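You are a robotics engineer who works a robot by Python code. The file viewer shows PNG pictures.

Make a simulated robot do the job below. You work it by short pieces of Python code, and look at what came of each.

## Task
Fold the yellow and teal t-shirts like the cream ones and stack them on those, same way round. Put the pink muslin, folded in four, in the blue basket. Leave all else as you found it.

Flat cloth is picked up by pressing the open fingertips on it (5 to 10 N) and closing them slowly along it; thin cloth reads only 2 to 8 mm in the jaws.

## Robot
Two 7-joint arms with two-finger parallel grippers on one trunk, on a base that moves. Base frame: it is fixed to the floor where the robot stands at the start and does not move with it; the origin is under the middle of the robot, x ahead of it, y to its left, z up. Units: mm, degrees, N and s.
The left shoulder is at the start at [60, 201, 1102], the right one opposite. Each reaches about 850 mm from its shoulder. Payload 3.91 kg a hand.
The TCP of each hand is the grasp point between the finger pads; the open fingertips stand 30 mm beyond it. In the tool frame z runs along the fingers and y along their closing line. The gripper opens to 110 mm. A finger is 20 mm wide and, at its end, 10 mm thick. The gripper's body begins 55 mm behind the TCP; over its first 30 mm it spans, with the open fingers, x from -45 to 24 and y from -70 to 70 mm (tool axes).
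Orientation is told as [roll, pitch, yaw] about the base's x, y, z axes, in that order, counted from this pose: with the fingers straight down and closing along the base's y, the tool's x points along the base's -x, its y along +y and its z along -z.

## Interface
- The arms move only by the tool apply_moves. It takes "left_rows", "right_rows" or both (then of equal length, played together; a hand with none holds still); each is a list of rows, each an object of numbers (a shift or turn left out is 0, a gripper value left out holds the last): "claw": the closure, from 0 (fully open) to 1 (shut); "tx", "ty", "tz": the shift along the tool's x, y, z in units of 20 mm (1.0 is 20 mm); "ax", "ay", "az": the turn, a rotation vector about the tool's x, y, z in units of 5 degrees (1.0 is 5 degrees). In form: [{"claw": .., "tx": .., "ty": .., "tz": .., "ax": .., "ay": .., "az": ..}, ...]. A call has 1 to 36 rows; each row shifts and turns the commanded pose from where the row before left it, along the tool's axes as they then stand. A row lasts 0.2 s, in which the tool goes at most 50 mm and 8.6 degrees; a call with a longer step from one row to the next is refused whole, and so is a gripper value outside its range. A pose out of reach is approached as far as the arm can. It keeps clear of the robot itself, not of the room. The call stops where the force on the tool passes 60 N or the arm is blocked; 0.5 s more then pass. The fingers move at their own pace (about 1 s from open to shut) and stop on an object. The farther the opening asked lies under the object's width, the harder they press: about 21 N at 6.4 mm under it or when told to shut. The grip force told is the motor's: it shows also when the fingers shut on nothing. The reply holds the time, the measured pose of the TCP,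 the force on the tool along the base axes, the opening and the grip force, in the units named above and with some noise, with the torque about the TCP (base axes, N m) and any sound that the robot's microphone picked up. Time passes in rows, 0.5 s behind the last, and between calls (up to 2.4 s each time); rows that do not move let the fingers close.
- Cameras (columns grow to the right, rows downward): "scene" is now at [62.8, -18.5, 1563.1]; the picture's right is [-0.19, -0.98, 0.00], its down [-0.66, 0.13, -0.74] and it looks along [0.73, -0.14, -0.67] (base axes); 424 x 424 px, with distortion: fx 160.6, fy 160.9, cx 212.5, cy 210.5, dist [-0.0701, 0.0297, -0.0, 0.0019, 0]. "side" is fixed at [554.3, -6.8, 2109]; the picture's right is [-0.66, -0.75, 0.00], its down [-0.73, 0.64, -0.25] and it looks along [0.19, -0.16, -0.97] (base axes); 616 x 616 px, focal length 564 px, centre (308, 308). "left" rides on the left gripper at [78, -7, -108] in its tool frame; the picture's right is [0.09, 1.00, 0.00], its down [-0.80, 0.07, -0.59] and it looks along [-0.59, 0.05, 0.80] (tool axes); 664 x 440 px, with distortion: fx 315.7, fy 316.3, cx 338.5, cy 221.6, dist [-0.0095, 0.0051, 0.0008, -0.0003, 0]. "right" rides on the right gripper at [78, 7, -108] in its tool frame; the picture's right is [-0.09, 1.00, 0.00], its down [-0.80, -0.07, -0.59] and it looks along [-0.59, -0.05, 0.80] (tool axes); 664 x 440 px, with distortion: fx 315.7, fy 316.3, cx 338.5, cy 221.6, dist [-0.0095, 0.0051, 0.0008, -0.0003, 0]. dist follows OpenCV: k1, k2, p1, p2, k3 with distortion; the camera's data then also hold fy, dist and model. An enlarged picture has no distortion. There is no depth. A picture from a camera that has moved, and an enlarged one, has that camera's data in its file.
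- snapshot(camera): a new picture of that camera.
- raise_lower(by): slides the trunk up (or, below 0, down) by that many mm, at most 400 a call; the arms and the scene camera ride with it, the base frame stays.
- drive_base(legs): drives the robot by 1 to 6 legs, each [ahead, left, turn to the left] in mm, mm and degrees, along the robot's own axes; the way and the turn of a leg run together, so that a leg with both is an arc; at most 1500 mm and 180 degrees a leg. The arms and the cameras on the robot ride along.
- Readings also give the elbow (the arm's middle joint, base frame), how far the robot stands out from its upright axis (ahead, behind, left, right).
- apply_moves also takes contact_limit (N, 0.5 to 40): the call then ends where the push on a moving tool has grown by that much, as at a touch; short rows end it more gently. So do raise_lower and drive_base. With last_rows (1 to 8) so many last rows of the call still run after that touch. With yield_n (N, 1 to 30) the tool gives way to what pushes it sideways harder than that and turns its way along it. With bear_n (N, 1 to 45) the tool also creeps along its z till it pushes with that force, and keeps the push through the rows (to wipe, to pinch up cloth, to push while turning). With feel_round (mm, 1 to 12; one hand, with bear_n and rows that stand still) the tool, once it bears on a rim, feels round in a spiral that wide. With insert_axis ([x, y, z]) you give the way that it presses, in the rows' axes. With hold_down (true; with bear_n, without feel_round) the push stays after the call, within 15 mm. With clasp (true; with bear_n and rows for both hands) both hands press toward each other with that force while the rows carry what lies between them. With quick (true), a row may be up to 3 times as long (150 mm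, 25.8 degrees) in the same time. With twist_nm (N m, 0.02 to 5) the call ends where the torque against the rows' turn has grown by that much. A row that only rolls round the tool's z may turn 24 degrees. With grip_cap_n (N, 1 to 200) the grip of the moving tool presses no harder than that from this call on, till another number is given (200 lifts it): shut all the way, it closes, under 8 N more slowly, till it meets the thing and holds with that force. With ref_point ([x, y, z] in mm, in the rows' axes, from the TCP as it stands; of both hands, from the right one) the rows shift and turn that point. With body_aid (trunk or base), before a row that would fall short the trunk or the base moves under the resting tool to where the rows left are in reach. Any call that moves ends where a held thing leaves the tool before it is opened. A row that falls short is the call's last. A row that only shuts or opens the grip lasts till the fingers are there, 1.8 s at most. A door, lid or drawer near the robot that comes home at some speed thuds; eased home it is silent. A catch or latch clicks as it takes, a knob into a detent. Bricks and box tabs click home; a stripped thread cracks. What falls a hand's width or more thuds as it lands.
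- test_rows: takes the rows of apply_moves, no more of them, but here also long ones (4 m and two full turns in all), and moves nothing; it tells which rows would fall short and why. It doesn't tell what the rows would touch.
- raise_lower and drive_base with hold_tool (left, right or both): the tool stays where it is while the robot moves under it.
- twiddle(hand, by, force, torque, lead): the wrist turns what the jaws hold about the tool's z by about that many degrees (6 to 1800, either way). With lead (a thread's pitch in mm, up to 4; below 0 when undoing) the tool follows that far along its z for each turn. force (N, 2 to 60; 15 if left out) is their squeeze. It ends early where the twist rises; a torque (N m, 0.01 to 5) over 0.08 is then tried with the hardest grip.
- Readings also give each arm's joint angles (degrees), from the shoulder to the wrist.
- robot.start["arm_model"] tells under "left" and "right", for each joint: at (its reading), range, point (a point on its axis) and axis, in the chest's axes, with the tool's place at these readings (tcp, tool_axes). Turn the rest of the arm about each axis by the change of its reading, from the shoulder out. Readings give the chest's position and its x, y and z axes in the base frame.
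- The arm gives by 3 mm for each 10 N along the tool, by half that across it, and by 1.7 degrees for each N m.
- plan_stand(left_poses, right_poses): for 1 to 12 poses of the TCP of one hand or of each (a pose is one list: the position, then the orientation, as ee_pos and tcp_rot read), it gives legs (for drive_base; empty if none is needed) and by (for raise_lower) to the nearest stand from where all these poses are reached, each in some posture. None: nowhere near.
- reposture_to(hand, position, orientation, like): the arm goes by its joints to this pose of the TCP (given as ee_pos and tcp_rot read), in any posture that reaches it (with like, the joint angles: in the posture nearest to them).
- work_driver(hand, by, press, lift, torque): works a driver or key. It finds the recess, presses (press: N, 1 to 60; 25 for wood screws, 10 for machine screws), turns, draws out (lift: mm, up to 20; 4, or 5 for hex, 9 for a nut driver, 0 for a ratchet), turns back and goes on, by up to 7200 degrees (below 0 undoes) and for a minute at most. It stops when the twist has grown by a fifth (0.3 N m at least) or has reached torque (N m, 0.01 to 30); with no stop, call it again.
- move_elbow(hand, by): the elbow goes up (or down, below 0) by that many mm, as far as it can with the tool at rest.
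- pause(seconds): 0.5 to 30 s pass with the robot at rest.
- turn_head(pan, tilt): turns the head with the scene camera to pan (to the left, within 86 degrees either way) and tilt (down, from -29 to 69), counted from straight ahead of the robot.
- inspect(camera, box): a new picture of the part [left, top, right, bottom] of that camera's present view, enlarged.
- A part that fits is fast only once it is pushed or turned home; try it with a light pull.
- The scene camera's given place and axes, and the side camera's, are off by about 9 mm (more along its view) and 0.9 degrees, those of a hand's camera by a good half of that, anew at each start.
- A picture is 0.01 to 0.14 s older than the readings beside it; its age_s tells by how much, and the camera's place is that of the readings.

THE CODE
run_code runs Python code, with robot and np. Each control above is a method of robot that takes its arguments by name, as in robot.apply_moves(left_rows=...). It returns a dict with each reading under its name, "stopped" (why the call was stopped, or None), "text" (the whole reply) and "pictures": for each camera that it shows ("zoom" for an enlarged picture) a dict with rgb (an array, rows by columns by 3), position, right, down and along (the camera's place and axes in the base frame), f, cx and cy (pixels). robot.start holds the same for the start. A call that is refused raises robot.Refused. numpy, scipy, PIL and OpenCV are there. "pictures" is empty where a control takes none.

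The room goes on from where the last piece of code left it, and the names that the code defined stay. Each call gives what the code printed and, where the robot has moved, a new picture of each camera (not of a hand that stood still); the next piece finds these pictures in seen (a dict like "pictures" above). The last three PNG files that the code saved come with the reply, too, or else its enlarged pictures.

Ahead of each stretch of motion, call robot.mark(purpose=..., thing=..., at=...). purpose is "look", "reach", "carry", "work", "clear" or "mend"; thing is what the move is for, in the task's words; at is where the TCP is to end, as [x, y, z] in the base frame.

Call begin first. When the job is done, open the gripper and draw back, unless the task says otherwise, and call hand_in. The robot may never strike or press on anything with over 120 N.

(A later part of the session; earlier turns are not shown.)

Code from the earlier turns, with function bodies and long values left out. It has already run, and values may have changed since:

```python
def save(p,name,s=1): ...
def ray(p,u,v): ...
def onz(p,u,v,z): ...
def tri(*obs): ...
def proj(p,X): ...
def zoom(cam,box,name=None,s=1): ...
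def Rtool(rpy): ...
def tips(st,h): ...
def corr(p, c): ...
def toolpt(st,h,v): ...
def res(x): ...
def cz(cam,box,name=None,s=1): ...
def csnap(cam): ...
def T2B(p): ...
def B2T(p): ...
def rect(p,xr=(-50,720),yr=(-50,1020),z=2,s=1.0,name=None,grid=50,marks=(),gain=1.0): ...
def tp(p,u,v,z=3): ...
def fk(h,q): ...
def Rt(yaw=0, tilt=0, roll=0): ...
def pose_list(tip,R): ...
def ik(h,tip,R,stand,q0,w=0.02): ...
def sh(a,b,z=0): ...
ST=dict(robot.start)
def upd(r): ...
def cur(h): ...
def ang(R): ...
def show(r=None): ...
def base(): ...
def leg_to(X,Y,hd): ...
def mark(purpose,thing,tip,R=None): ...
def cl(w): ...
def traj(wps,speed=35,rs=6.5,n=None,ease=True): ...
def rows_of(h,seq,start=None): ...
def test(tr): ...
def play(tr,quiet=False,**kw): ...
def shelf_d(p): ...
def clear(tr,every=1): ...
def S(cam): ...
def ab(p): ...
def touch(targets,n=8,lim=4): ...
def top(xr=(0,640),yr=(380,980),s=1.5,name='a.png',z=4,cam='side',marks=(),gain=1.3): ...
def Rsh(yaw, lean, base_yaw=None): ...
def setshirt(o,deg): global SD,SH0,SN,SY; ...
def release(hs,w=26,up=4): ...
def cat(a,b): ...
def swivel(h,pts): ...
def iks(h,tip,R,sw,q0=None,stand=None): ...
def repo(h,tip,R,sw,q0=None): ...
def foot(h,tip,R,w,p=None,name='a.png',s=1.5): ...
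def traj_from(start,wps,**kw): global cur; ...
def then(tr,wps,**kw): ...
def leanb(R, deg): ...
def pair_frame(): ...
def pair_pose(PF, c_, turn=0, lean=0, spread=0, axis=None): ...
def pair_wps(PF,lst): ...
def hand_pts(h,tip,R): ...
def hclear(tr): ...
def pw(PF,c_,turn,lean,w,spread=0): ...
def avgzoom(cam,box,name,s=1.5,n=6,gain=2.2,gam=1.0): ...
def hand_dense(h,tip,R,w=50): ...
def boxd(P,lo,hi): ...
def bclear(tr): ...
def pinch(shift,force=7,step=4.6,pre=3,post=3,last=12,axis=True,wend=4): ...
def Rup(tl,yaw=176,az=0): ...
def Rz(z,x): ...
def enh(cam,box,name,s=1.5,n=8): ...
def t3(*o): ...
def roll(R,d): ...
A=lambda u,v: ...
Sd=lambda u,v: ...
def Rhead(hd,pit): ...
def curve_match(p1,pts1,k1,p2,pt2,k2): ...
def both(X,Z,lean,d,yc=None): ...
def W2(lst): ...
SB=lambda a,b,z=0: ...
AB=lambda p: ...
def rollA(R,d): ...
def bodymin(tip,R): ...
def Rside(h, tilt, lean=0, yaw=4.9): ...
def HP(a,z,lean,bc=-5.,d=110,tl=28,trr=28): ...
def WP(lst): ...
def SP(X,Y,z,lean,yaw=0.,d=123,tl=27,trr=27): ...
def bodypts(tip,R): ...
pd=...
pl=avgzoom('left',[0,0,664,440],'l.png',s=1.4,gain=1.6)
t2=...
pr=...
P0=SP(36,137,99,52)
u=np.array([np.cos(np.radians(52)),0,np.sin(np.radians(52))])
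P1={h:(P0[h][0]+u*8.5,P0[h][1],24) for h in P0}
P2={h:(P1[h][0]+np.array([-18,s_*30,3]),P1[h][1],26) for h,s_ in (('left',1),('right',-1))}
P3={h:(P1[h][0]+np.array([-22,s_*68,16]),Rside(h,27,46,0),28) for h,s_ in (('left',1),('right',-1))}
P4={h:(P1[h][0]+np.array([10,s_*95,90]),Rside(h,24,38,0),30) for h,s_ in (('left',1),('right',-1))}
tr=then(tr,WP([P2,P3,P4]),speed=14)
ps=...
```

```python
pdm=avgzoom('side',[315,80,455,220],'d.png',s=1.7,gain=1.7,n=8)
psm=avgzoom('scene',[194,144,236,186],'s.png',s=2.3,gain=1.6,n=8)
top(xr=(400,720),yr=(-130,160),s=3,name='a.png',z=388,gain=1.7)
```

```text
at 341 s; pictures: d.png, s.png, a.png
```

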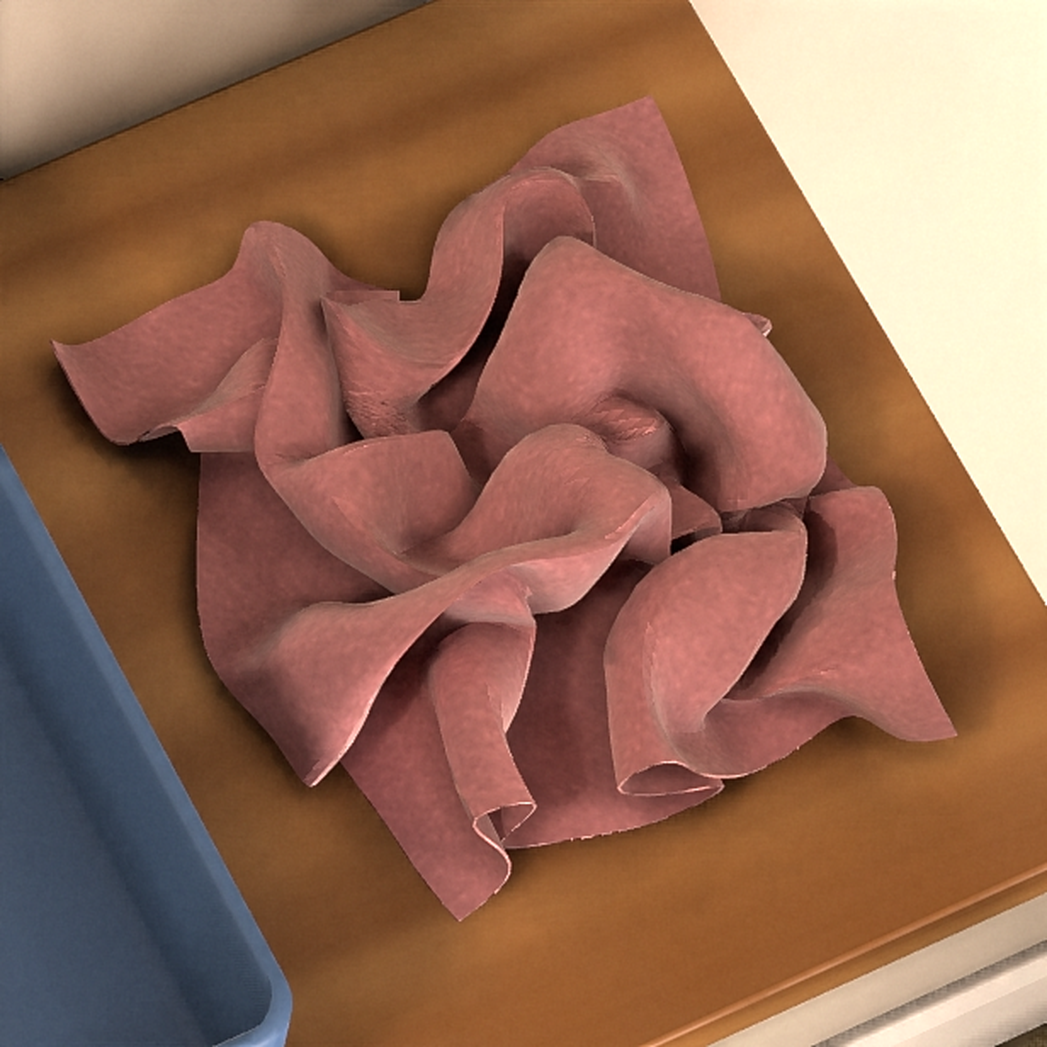

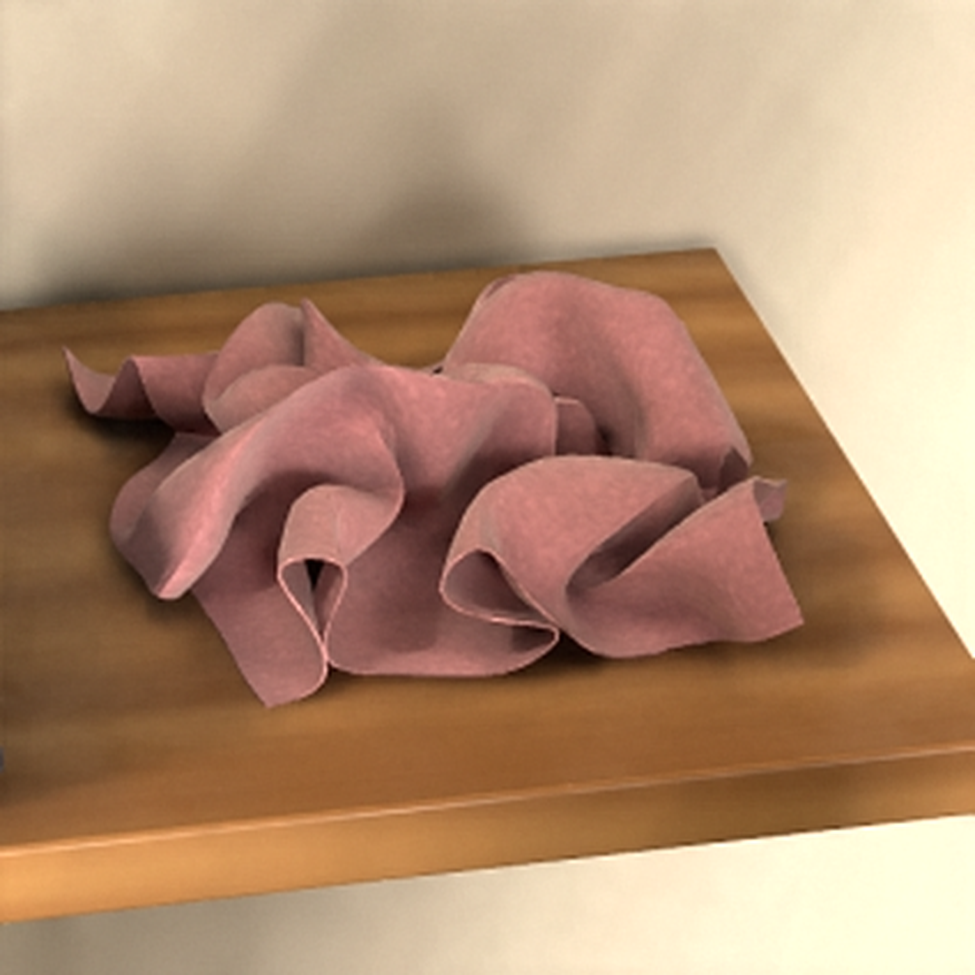

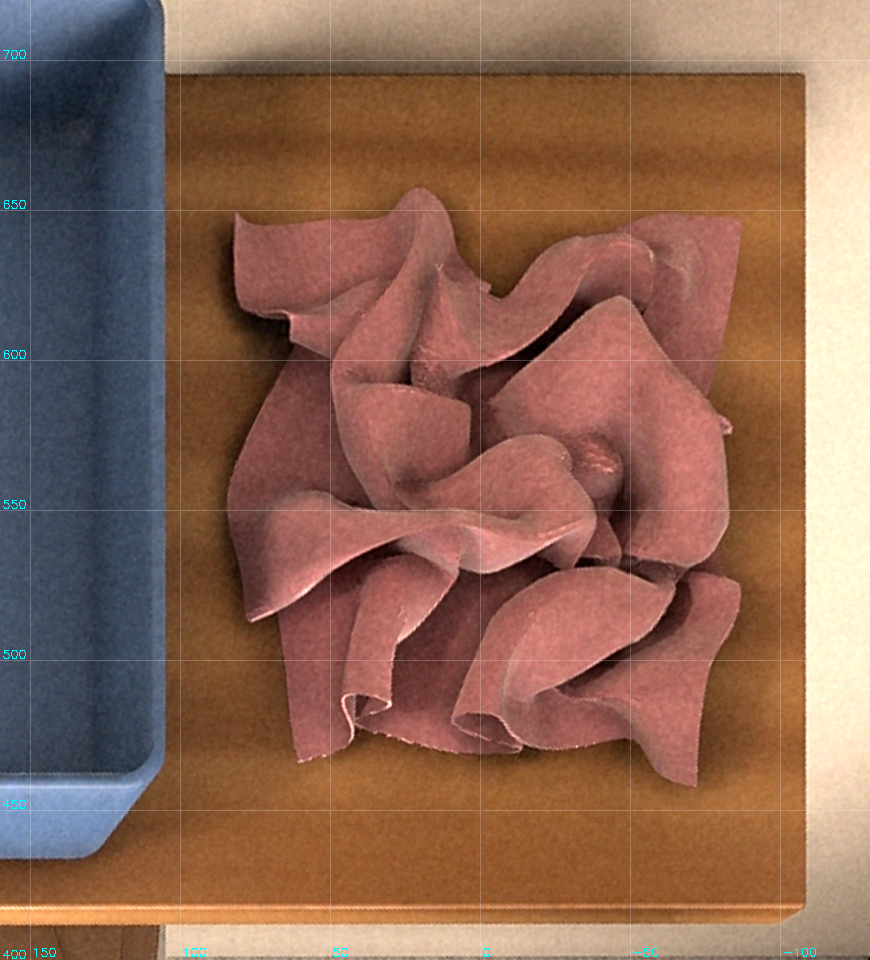

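```python
for n,a,b in [('B',(956,735),(803,622)),('B edge mid',(900,738),(752,642)),('B near crest',(855,715),(705,641)),('near edge low',(760,772),(610,657)),('right edge kink',(893,575),(762,520)),('right top',(880,488),(757,477)),('ridge',(712,708),(600,585)),
   ('A',(460,920),(270,707)),('A2',(508,875),(325,672)),('loop1 topL',(473,820),(281,568)),('loop1 topR',(534,805),(346,567)),('S left',(620,790),(442,590)),('S right',(722,786),(558,636)),('D',(52,342),(64,348)),('Ltip',(312,785),(168,598)),('shelfcorner',(690,0),(712,248))]:
    print(n,t3((pdm,a[0]/1.7,a[1]/1.7),(psm,b[0]/2.3,b[1]/2.3)))
p1=csnap('side'); p2=csnap('scene')
print('post',tp(p1,497,210,-776),tp(p2,275,248,-776))
print('post2',tp(p1,598,385,-776))
cz('scene',[270,60,424,424],'s.png',s=2)
print(ST['stands out'],base())
```

```text
B (array([454.2, -66. , 398.3]), [0.8, 0.8])
B edge mid (array([462.1, -56.8, 390. ]), [1.2, 1.2])
B near crest (array([473.7, -50. , 385.5]), [2.8, 2.8])
near edge low (array([470.5, -24. , 384.9]), [0.9, 0.9])
right edge kink (array([495.9, -68.6, 403.6]), [2.3, 2.3])
right top (array([517.3, -74.7, 404.5]), [3.9, 3.9])
ridge (array([487.9, -22. , 393.2]), [2.8, 2.8])
A (array([468. ,  58.8, 382.1]), [0.5, 0.5])
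A2 (array([471.5,  44.9, 387.8]), [0.6, 0.6])
loop1 topL (array([479.1,  53.6, 411.4]), [0.4, 0.4])
loop1 topR (array([476.4,  38.8, 411.5]), [0.4, 0.4])
S left (array([473.5,  16.4, 405. ]), [0.7, 0.7])
S right (array([468.3, -10.6, 393.1]), [0.9, 0.9])
D (array([645.6,  83.8, 393.1]), [1.0, 1.0])
Ltip (array([512.9,  76.5, 388.3]), [0.0, 0.0])
shelfcorner (array([660.2, -99.8, 399.8]), [2.8, 2.8])
post [ 641. -735.] [ 628. -767.]
post2 [-130. -724.]
[440.0, 290.0, 300.0, 480.0] [-364.12023984  192.02953142    0.3         367.3       ]
at 341 s; pictures: s.png
```

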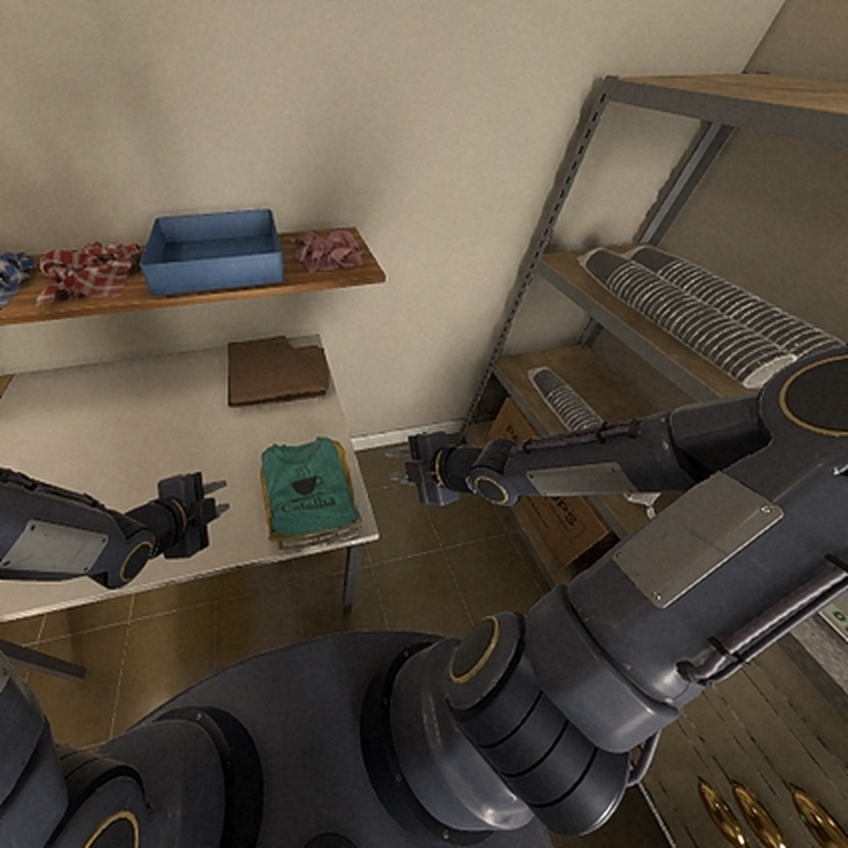

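```python
RB=Rsh(0,50,0); TB=np.array([482,-63,392.])
preB=TB-55*RB[:,2]
tr=traj({'right':[(np.array([215,-50,335.]),Rsh(55,48,0),34),(np.array([360,-62,432.]),Rsh(12,50,0),34),(preB,RB,34)]},speed=36,rs=7.5)
clear(tr); print(preB); 
try: bclear(tr)
except Exception as e: print(e)
if test(tr) and test(then(tr,{'right':[(TB-[0,0,3],RB,34)]})):
    mark('reach','pink muslin',TB,RB)
    r=play(tr)
    foot('right',TB,RB,34,name='fr.png')
    pr=avgzoom('right',[230,70,450,240],'r.png',s=1.6,gain=1.5)
    pd=avgzoom('side',[395,145,465,215],'d.png',s=1.4,gain=1.7)
```

```text
right wrist-shelf 251 forearm-shelf 251 ik err 0.0 q end [-13.  51. -30.  43.  11.  38. -11.] elbow [-50. -26. 589.] wrist [260. -63. 578.]
[439.86755563 -63.         427.35331853]
right basket 141.0 at 16 shelf 36.0 at 16
17 rows: every row is in reach
21 rows: every row is in reach
t 345.3 stopped None []
  left tip [ 51.1 294.1 195.7] ytr [-105.4   18.7   40.4] F [ 0.8 -0.2 -0.2] w 28.5 g 0.0 elb [-151.  443.  666.] q [-20.  29. -22. 141. -35. -28. -64.]
  right tip [440.3 -63.7 426.7] ytr [-0.3 49.7  0.2] F [ 0.2 -0.4 -1. ] w 33.9 g 0.1 elb [-50. -11. 594.] q [-16.  51. -39.  45.  21.  39. -15.]
at 345 s; pictures: scene, right, side, fr.png, r.png, d.png
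```

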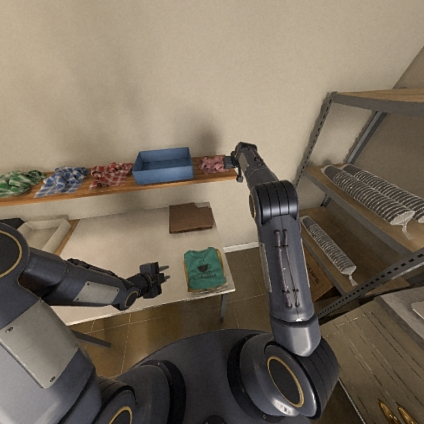

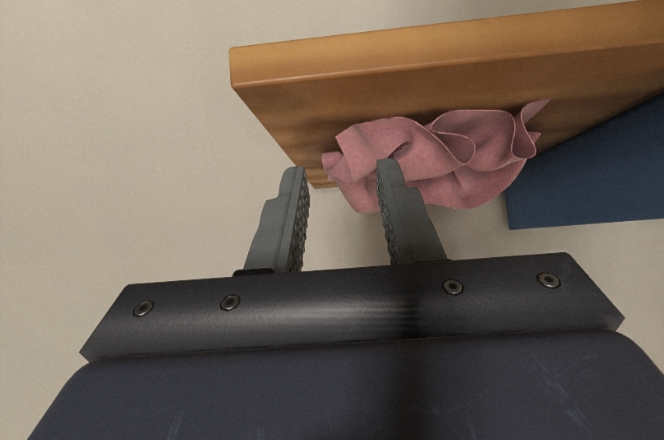

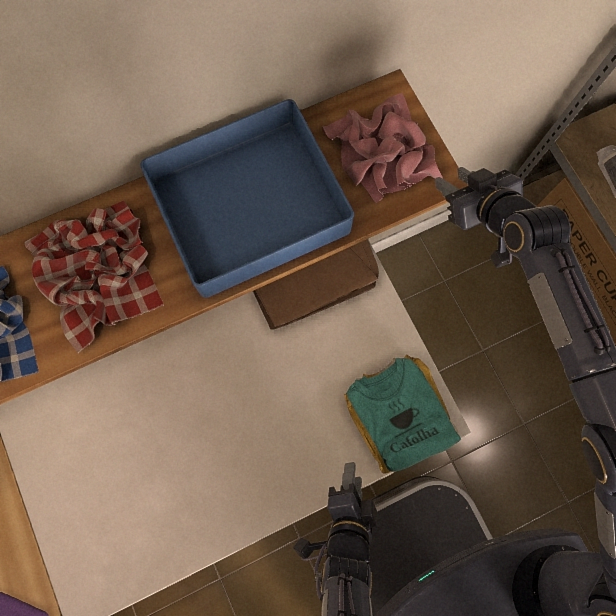

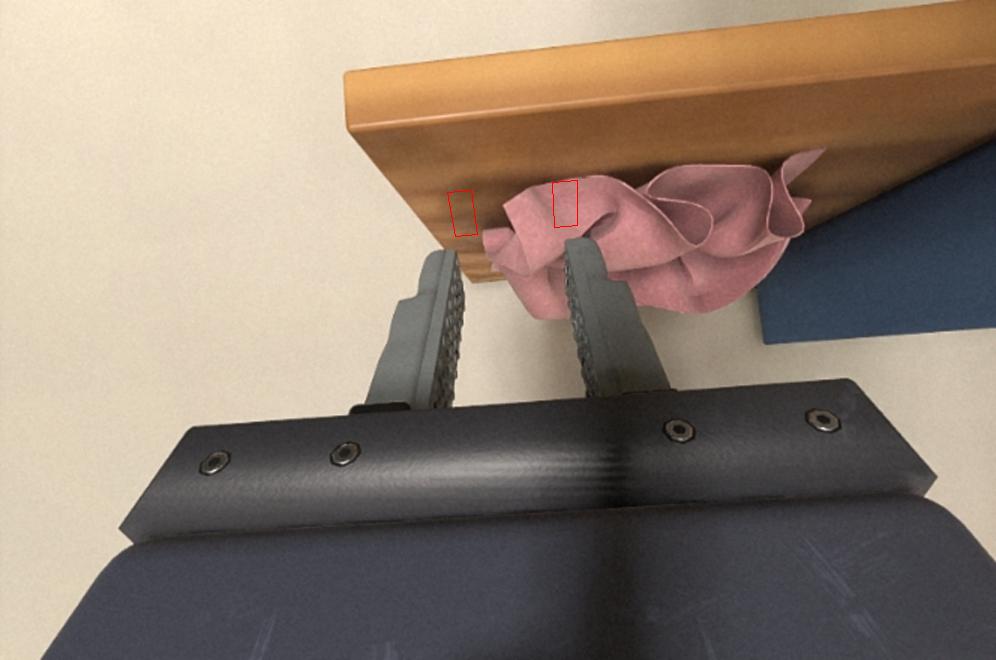

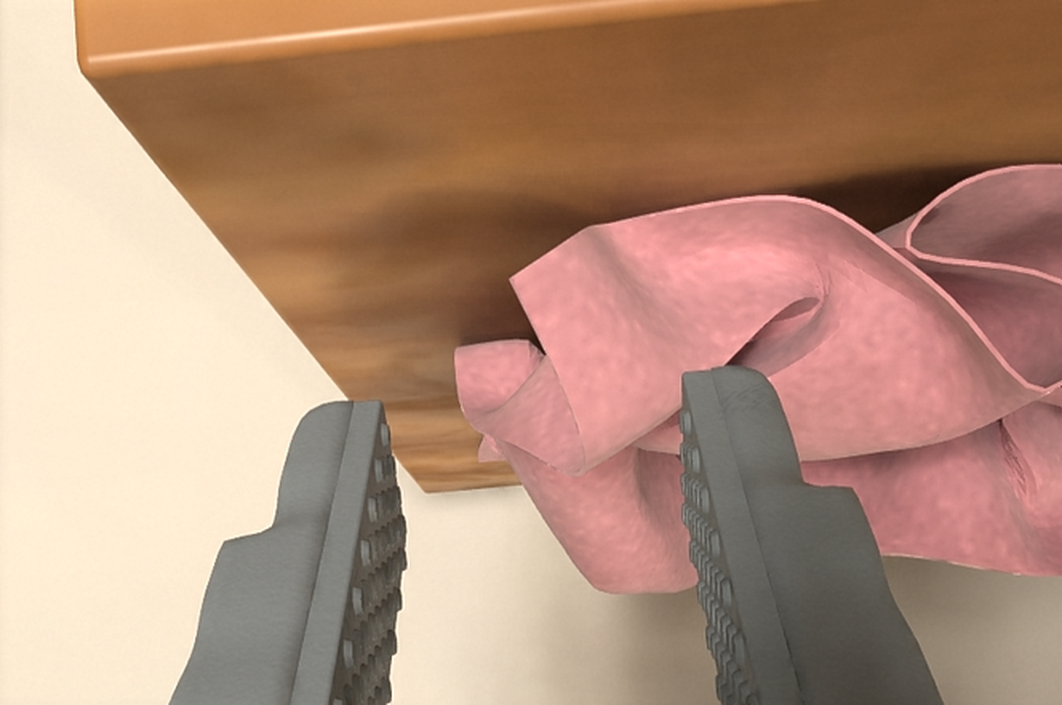

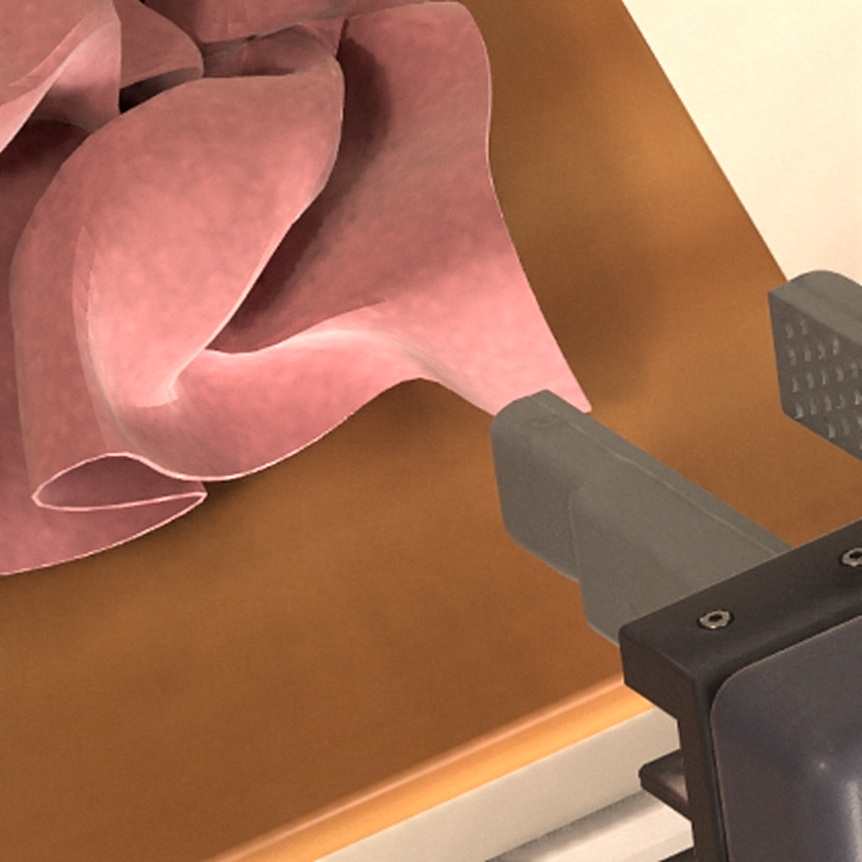

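```python
print('B',t3((pr,511/1.6,278/1.6),(pd,591/1.4,411/1.4)))
print('kink',t3((pr,582/1.6,470/1.6),(pd,490/1.4,170/1.4)))
edge=[(511,278),(585,229),(640,213),(700,202),(770,195),(820,205),(870,232),(920,270),(980,335),(1035,388)]
for q in [(490,415),(420,378),(340,420),(230,478),(130,455)]: print(q,curve_match(pr,edge,1.6,pd,q,1.4)[:2])
print('ridge',t3((pr,820/1.6,297/1.6),(pd,205/1.4,350/1.4)))
print('shelf corner',tp(pr,85/1.6,65/1.6,384),tp(pr,85/1.6,65/1.6,382))
```

```text
B (array([453.4, -66.2, 399.8]), [0.2, 0.2])
kink (array([485.4, -60.1, 421. ]), [1.5, 1.5])
(490, 415) (array([462.1, -56.7, 391.4]), 0.1)
(420, 378) (array([473.7, -52.4, 385.9]), 0.0)
(340, 420) (array([473.4, -39.1, 384.3]), 0.1)
(230, 478) (array([469.7, -17.1, 391. ]), 0.0)
(130, 455) (array([471.6,   2.5, 411.8]), 0.0)
ridge (array([487. , -20.4, 396.5]), [0.9, 0.9])
shelf corner [ 418. -109.] [ 421. -110.]
at 345 s; pictures: none, as the robot has not moved
```

```python
RB=Rsh(12,57,12); TB=np.array([481,-56,395.5])
tr=traj({'right':[(TB-28*RB[:,2]+[0,0,2],RB,32),(TB,RB,32)]},speed=12,rs=5)
if test(tr):
    mark('reach','pink muslin',TB,RB)
    r=play(tr,contact_limit=5)
    pr=avgzoom('right',[250,110,430,250],'r0.png',s=1.5,gain=1.5)
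    r=robot.apply_moves(right_rows=[{'claw':cl(18)},{'claw':1.0},{}]); upd(r); show(r)
    pr=avgzoom('right',[250,110,430,250],'r.png',s=1.5,gain=1.5)
    pd=avgzoom('side',[395,135,475,215],'d.png',s=1.4,gain=1.7)
```

```text
8 rows: every row is in reach
t 348.1 stopped None []
  left tip [ 51.3 293.9 195.7] ytr [-105.4   18.7   40.4] F [ 0.9 -0.3 -0.3] w 28.5 g 0.0 elb [-151.  443.  666.] q [-20.  29. -22. 141. -35. -28. -64.]
  right tip [481.1 -57.  395.2] ytr [12.2 57.1 -0.2] F [-0.2 -0.6 -1. ] w 31.2 g 0.0 elb [-23. -57. 554.] q [ -4.  55. -21.  39.  29.  33. -38.]
t 350.5 stopped None []
  left tip [ 51.3 293.9 195.7] ytr [-105.4   18.7   40.4] F [ 0.7 -0.3 -0.5] w 28.5 g 0.0 elb [-151.  443.  666.] q [-20.  29. -22. 141. -35. -28. -64.]
  right tip [481.5 -56.7 395.1] ytr [12.2 57.3 -0.3] F [-0.  -0.3 -1.1] w 2.0 g 15.0 elb [-23. -57. 554.] q [ -4.  55. -21.  39.  29.  32. -38.]
at 351 s; pictures: scene, right, side, r0.png, r.png, d.png
```

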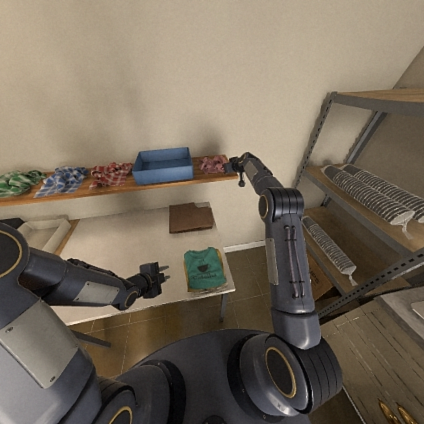

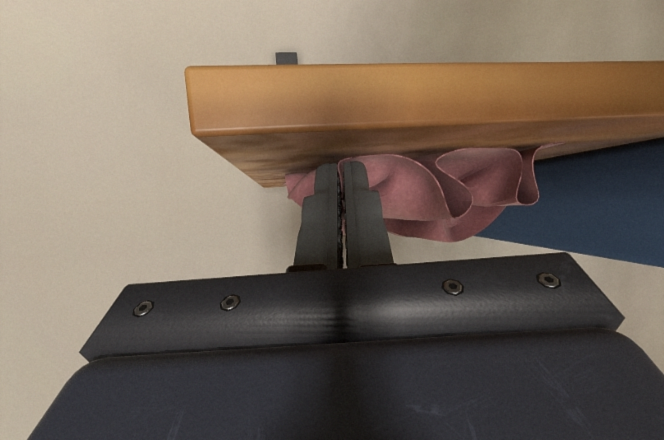

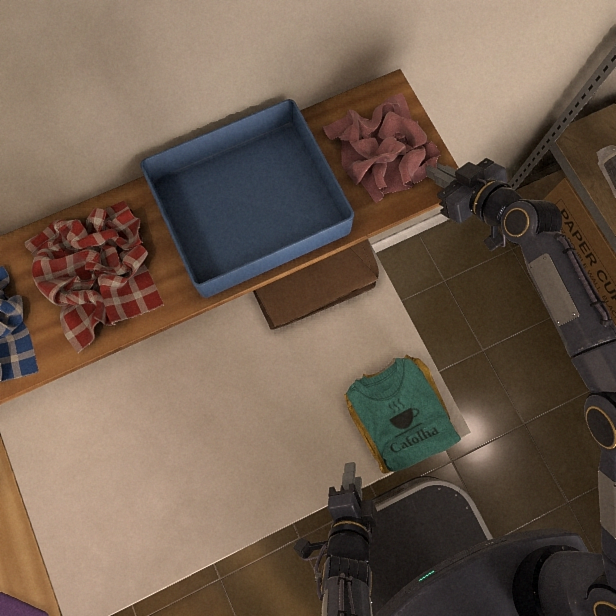

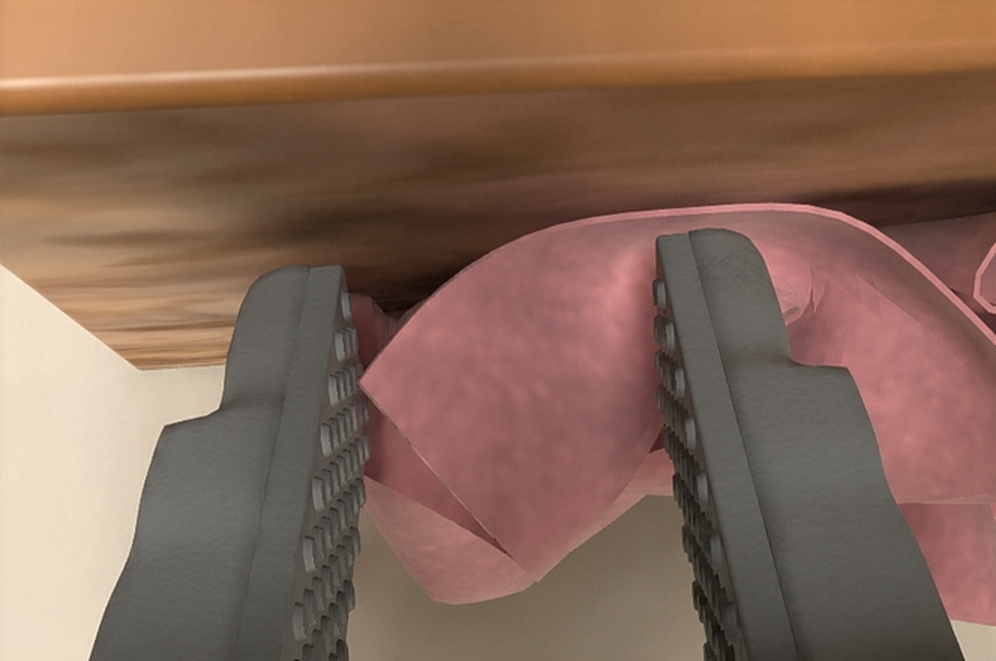

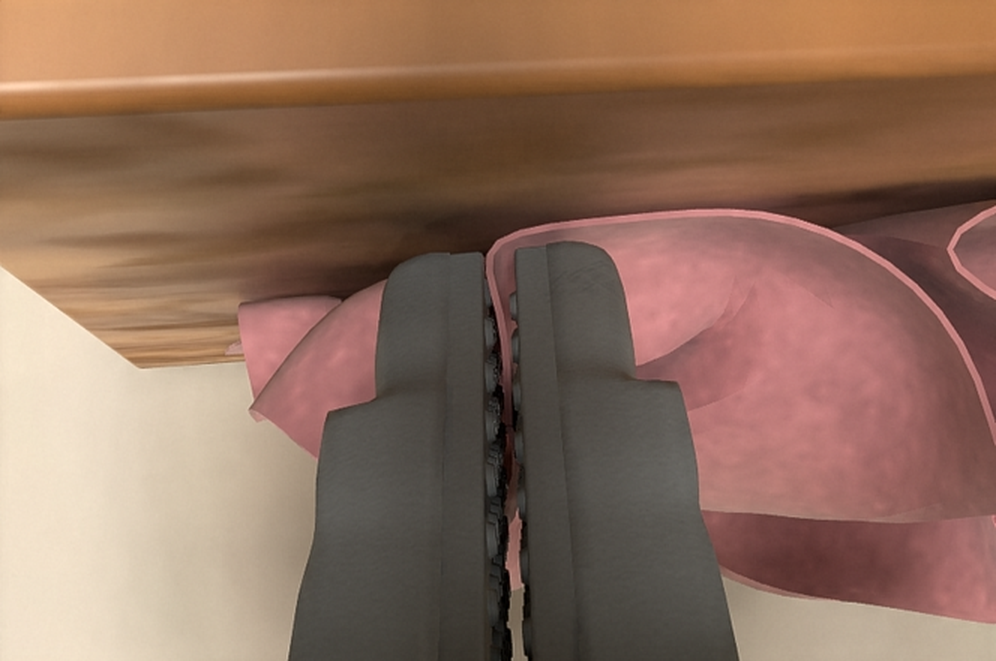

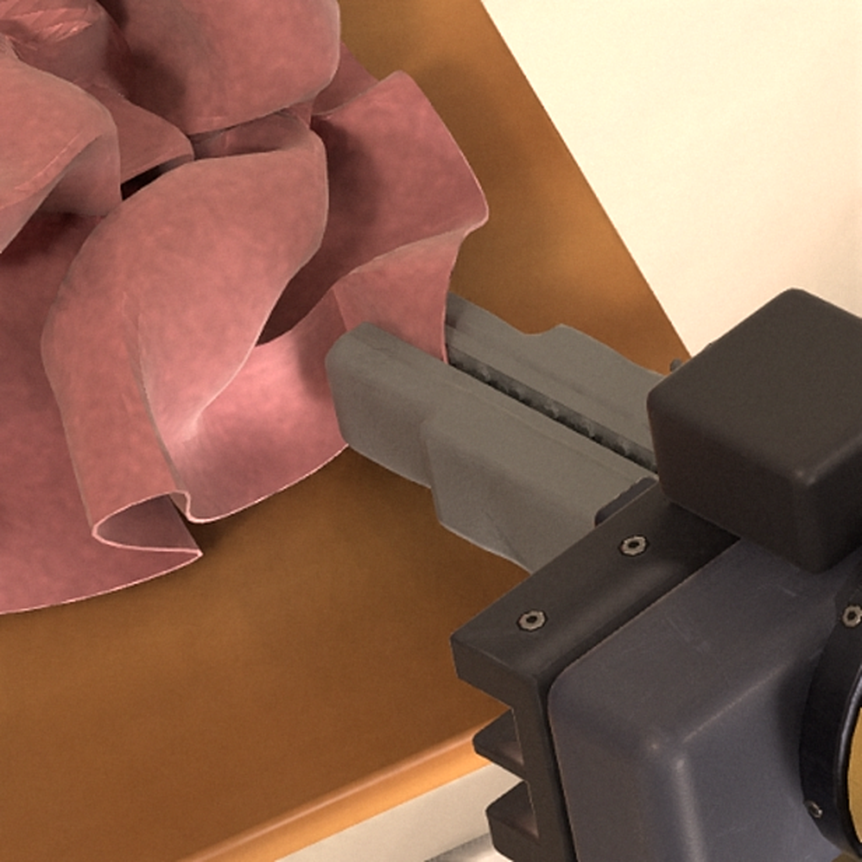

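```python
tr=traj({'right':[(np.array([468,-54,450.]),Rsh(14,56,10)),(np.array([405,-40,545.]),Rsh(35,52,8)),(np.array([305,-10,600.]),Rsh(65,47,6)),(np.array([190,40,600.]),Rsh(90,44,5))]},speed=28,rs=6)
clear(tr)
if test(tr):
    mark('carry','pink muslin',*tr['right'][-1][:2])
    r=play(tr)
    ps=avgzoom('scene',[160,100,320,290],'s.png',s=2,gain=1.5)
```

```text
right wrist-shelf 198 forearm-shelf 198 ik err 0.0 q end [-52.  12. -32.  73. -23.  61. -70.] elbow [-261.  -70.  697.] wrist [ 27.  26. 769.]
18 rows: every row is in reach
t 354.6 stopped None []
  left tip [ 51.5 294.1 195.6] ytr [-105.4   18.7   40.4] F [ 0.8  0.  -0.3] w 28.5 g 0.0 elb [-149.  443.  666.] q [-20.  29. -22. 141. -35. -28. -64.]
  right tip [190.1  39.7 601.1] ytr [ 91.1   3.6 -43.6] F [ 0.3 -0.1 -0.8] w 2.0 g 14.8 elb [-261.  -72.  698.] q [-53.  11. -32.  74. -24.  61. -69.]
at 355 s; pictures: scene, right, side, s.png
```

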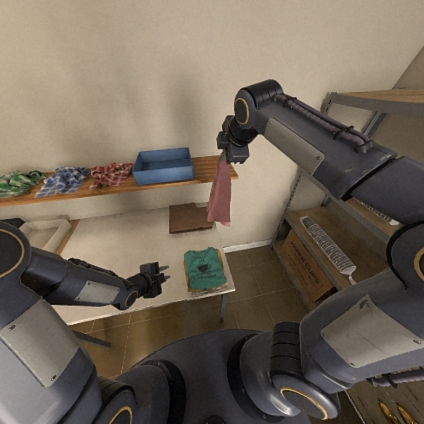

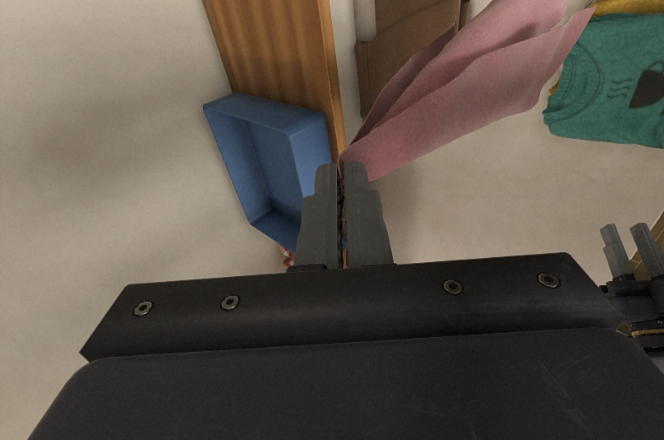

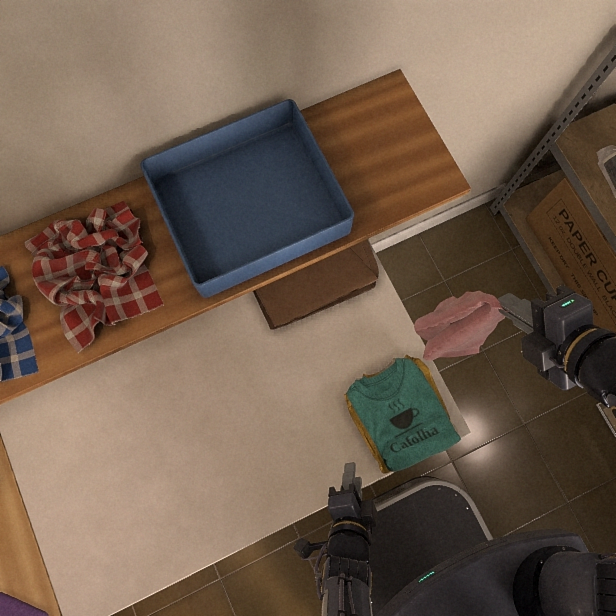

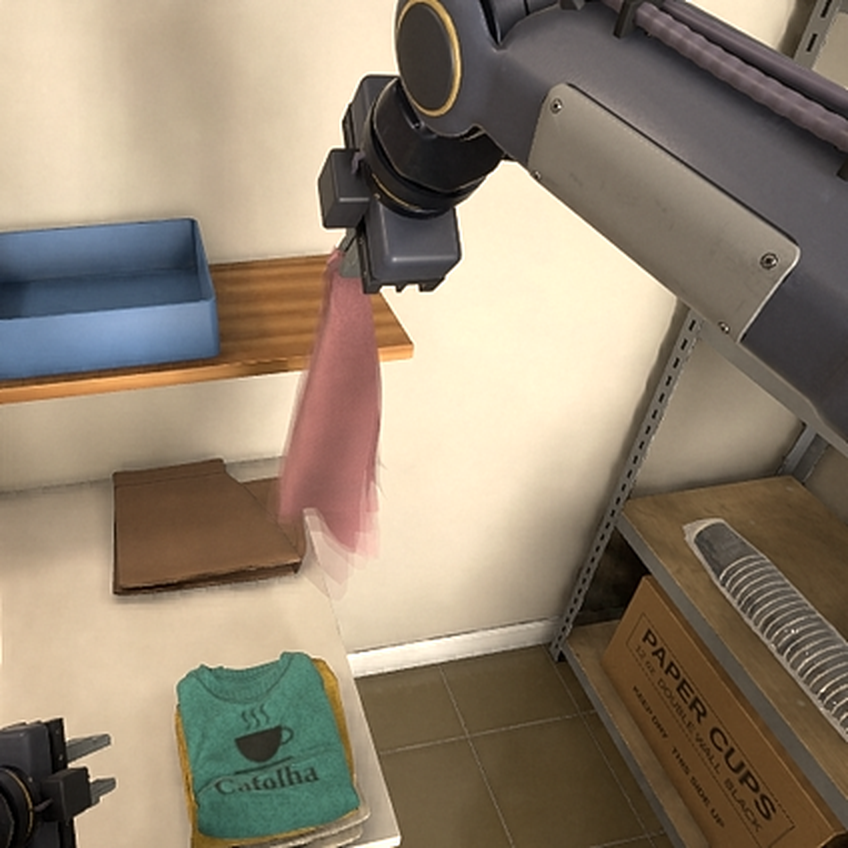

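```python
b=base(); tR,RRc=cur('right')
mark('carry','pink muslin',tR+[-385-b[0],600-b[1],0],RRc)
r=robot.drive_base(legs=[leg_to(-385,600,0)]); upd(r); show(r); print(base())
```

```text
t 358.1 stopped None []
  left tip [ 33.9 700.7 195.6] ytr [-106.1   18.7   40.4] F [ 0.6 -0.2 -0.3] w 28.5 g 0.1 elb [-164.  852.  666.] q [-20.  29. -22. 141. -35. -28. -64.]
  right tip [169.7 445.1 601.3] ytr [ 90.9   3.5 -43.5] F [ 0.2  0.1 -1.1] w 2.0 g 15.1 elb [-282.  337.  698.] q [-53.  11. -32.  74. -24.  61. -70.]
[-380.28772031  604.74960916   -0.6         368.3       ]
at 358 s; pictures: scene, right, left, side
```

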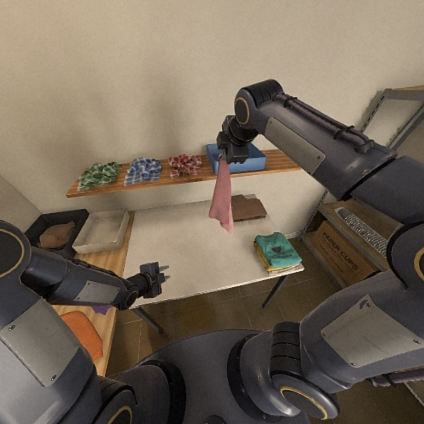

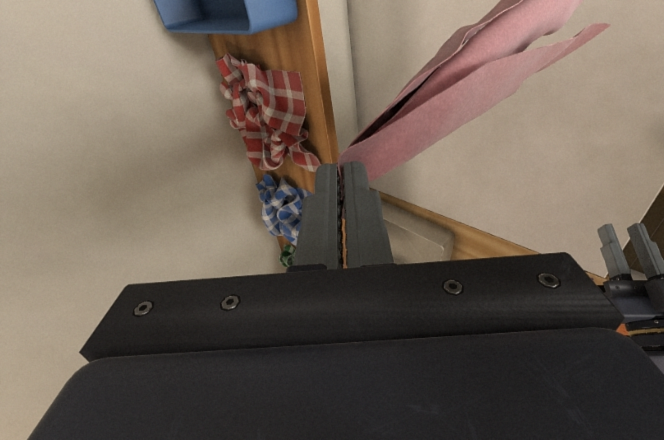

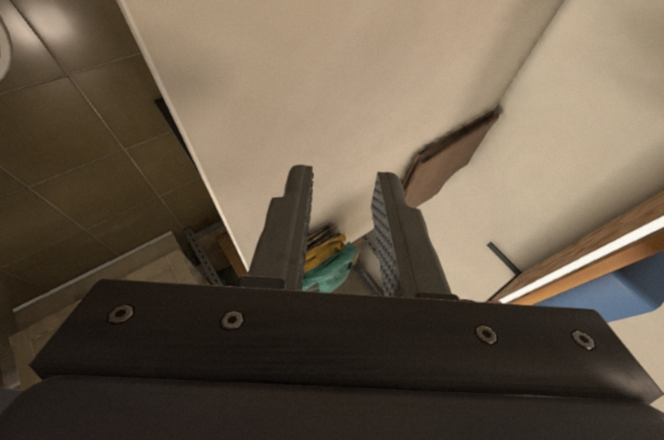

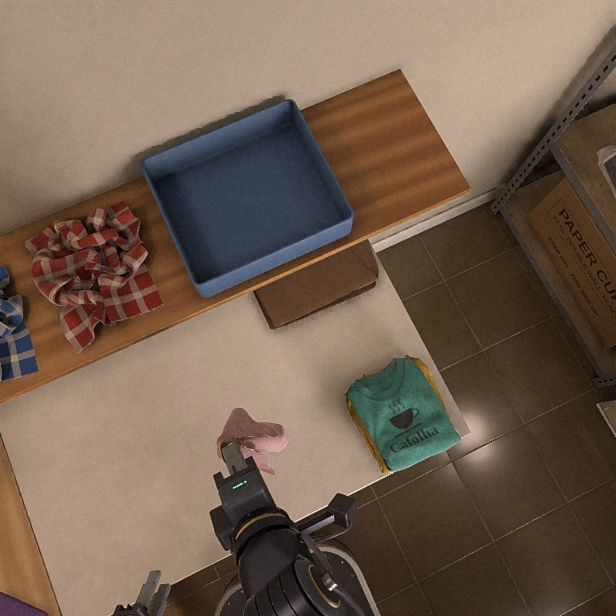

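```python
ps=avgzoom('scene',[180,150,270,240],'s.png',s=2,gain=1.5,n=4)
pd=avgzoom('side',[160,390,300,530],'d.png',s=1.4,gain=1.7,n=4)
pr=avgzoom('right',[300,0,664,240],'r.png',s=1.5,gain=1.5,n=4)
```

```text
at 361 s; pictures: s.png, d.png, r.png
```

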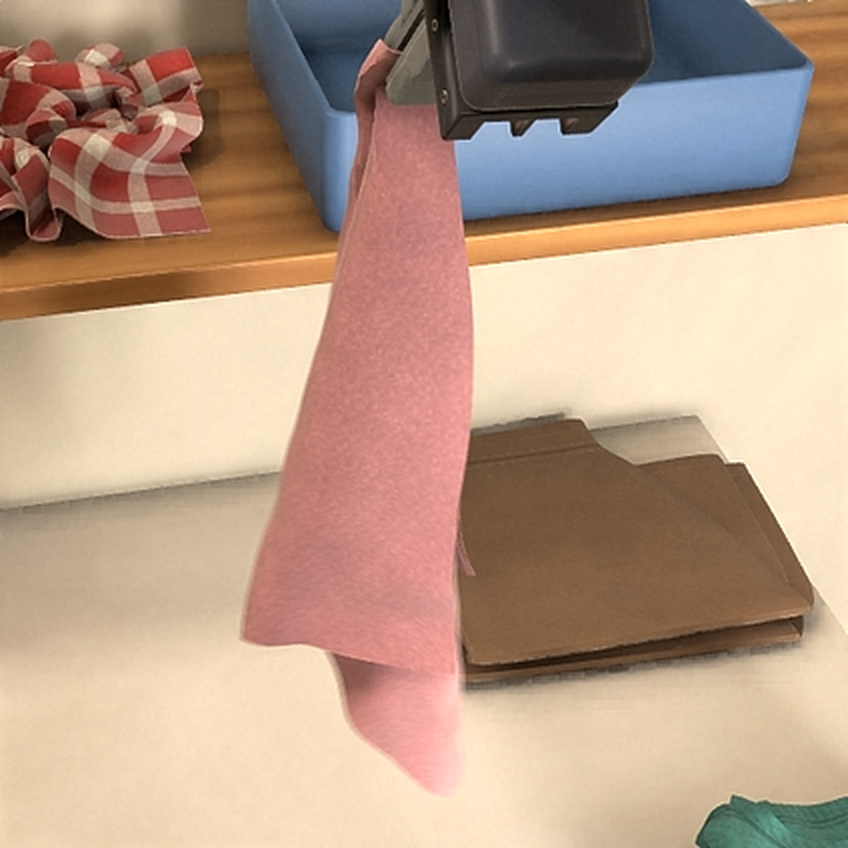

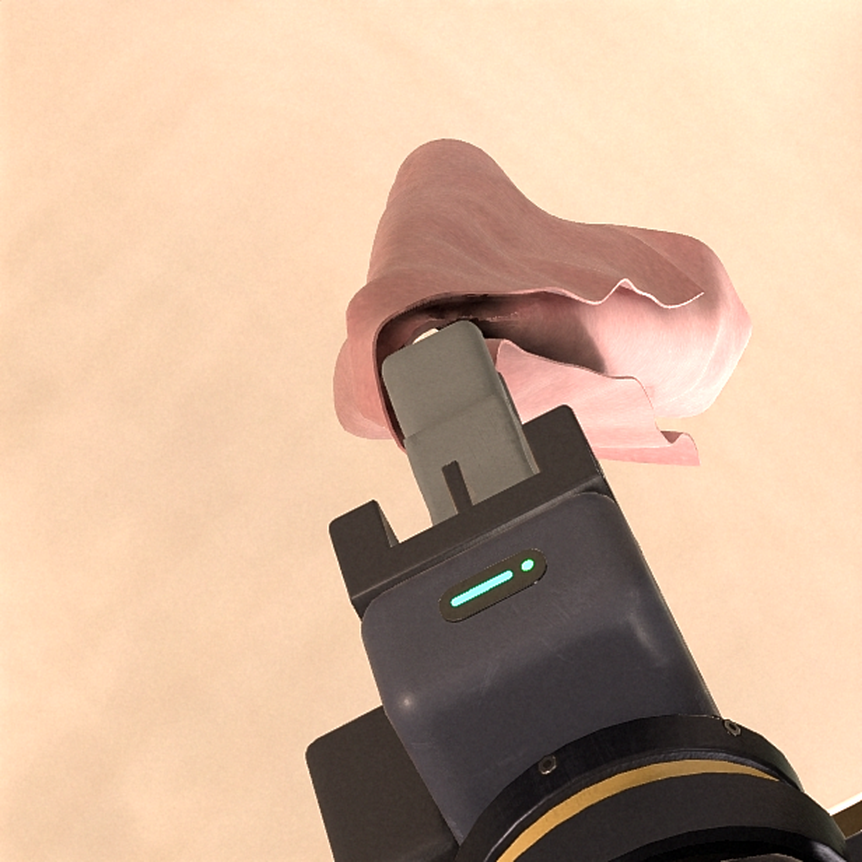

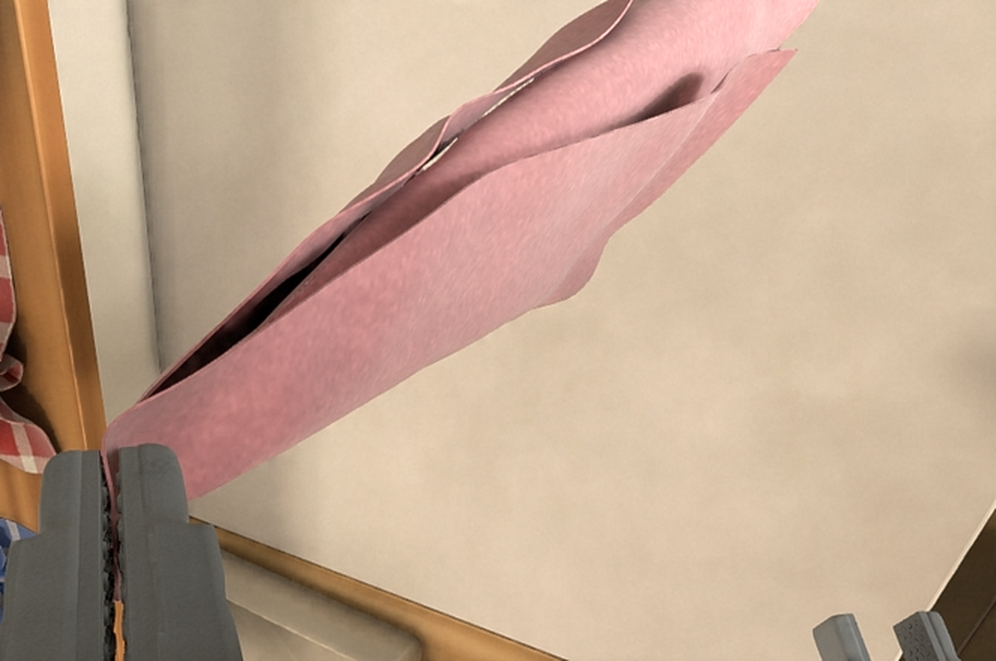

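```python
ps=avgzoom('scene',[180,150,270,240],'s.png',s=2,gain=1.5,n=4)
pd=avgzoom('side',[190,390,310,510],'d.png',s=1.4,gain=1.7,n=4)
pr=avgzoom('right',[300,0,664,240],'r.png',s=1.5,gain=1.5,n=4)
```

```text
at 361 s; pictures: s.png, d.png, r.png
```

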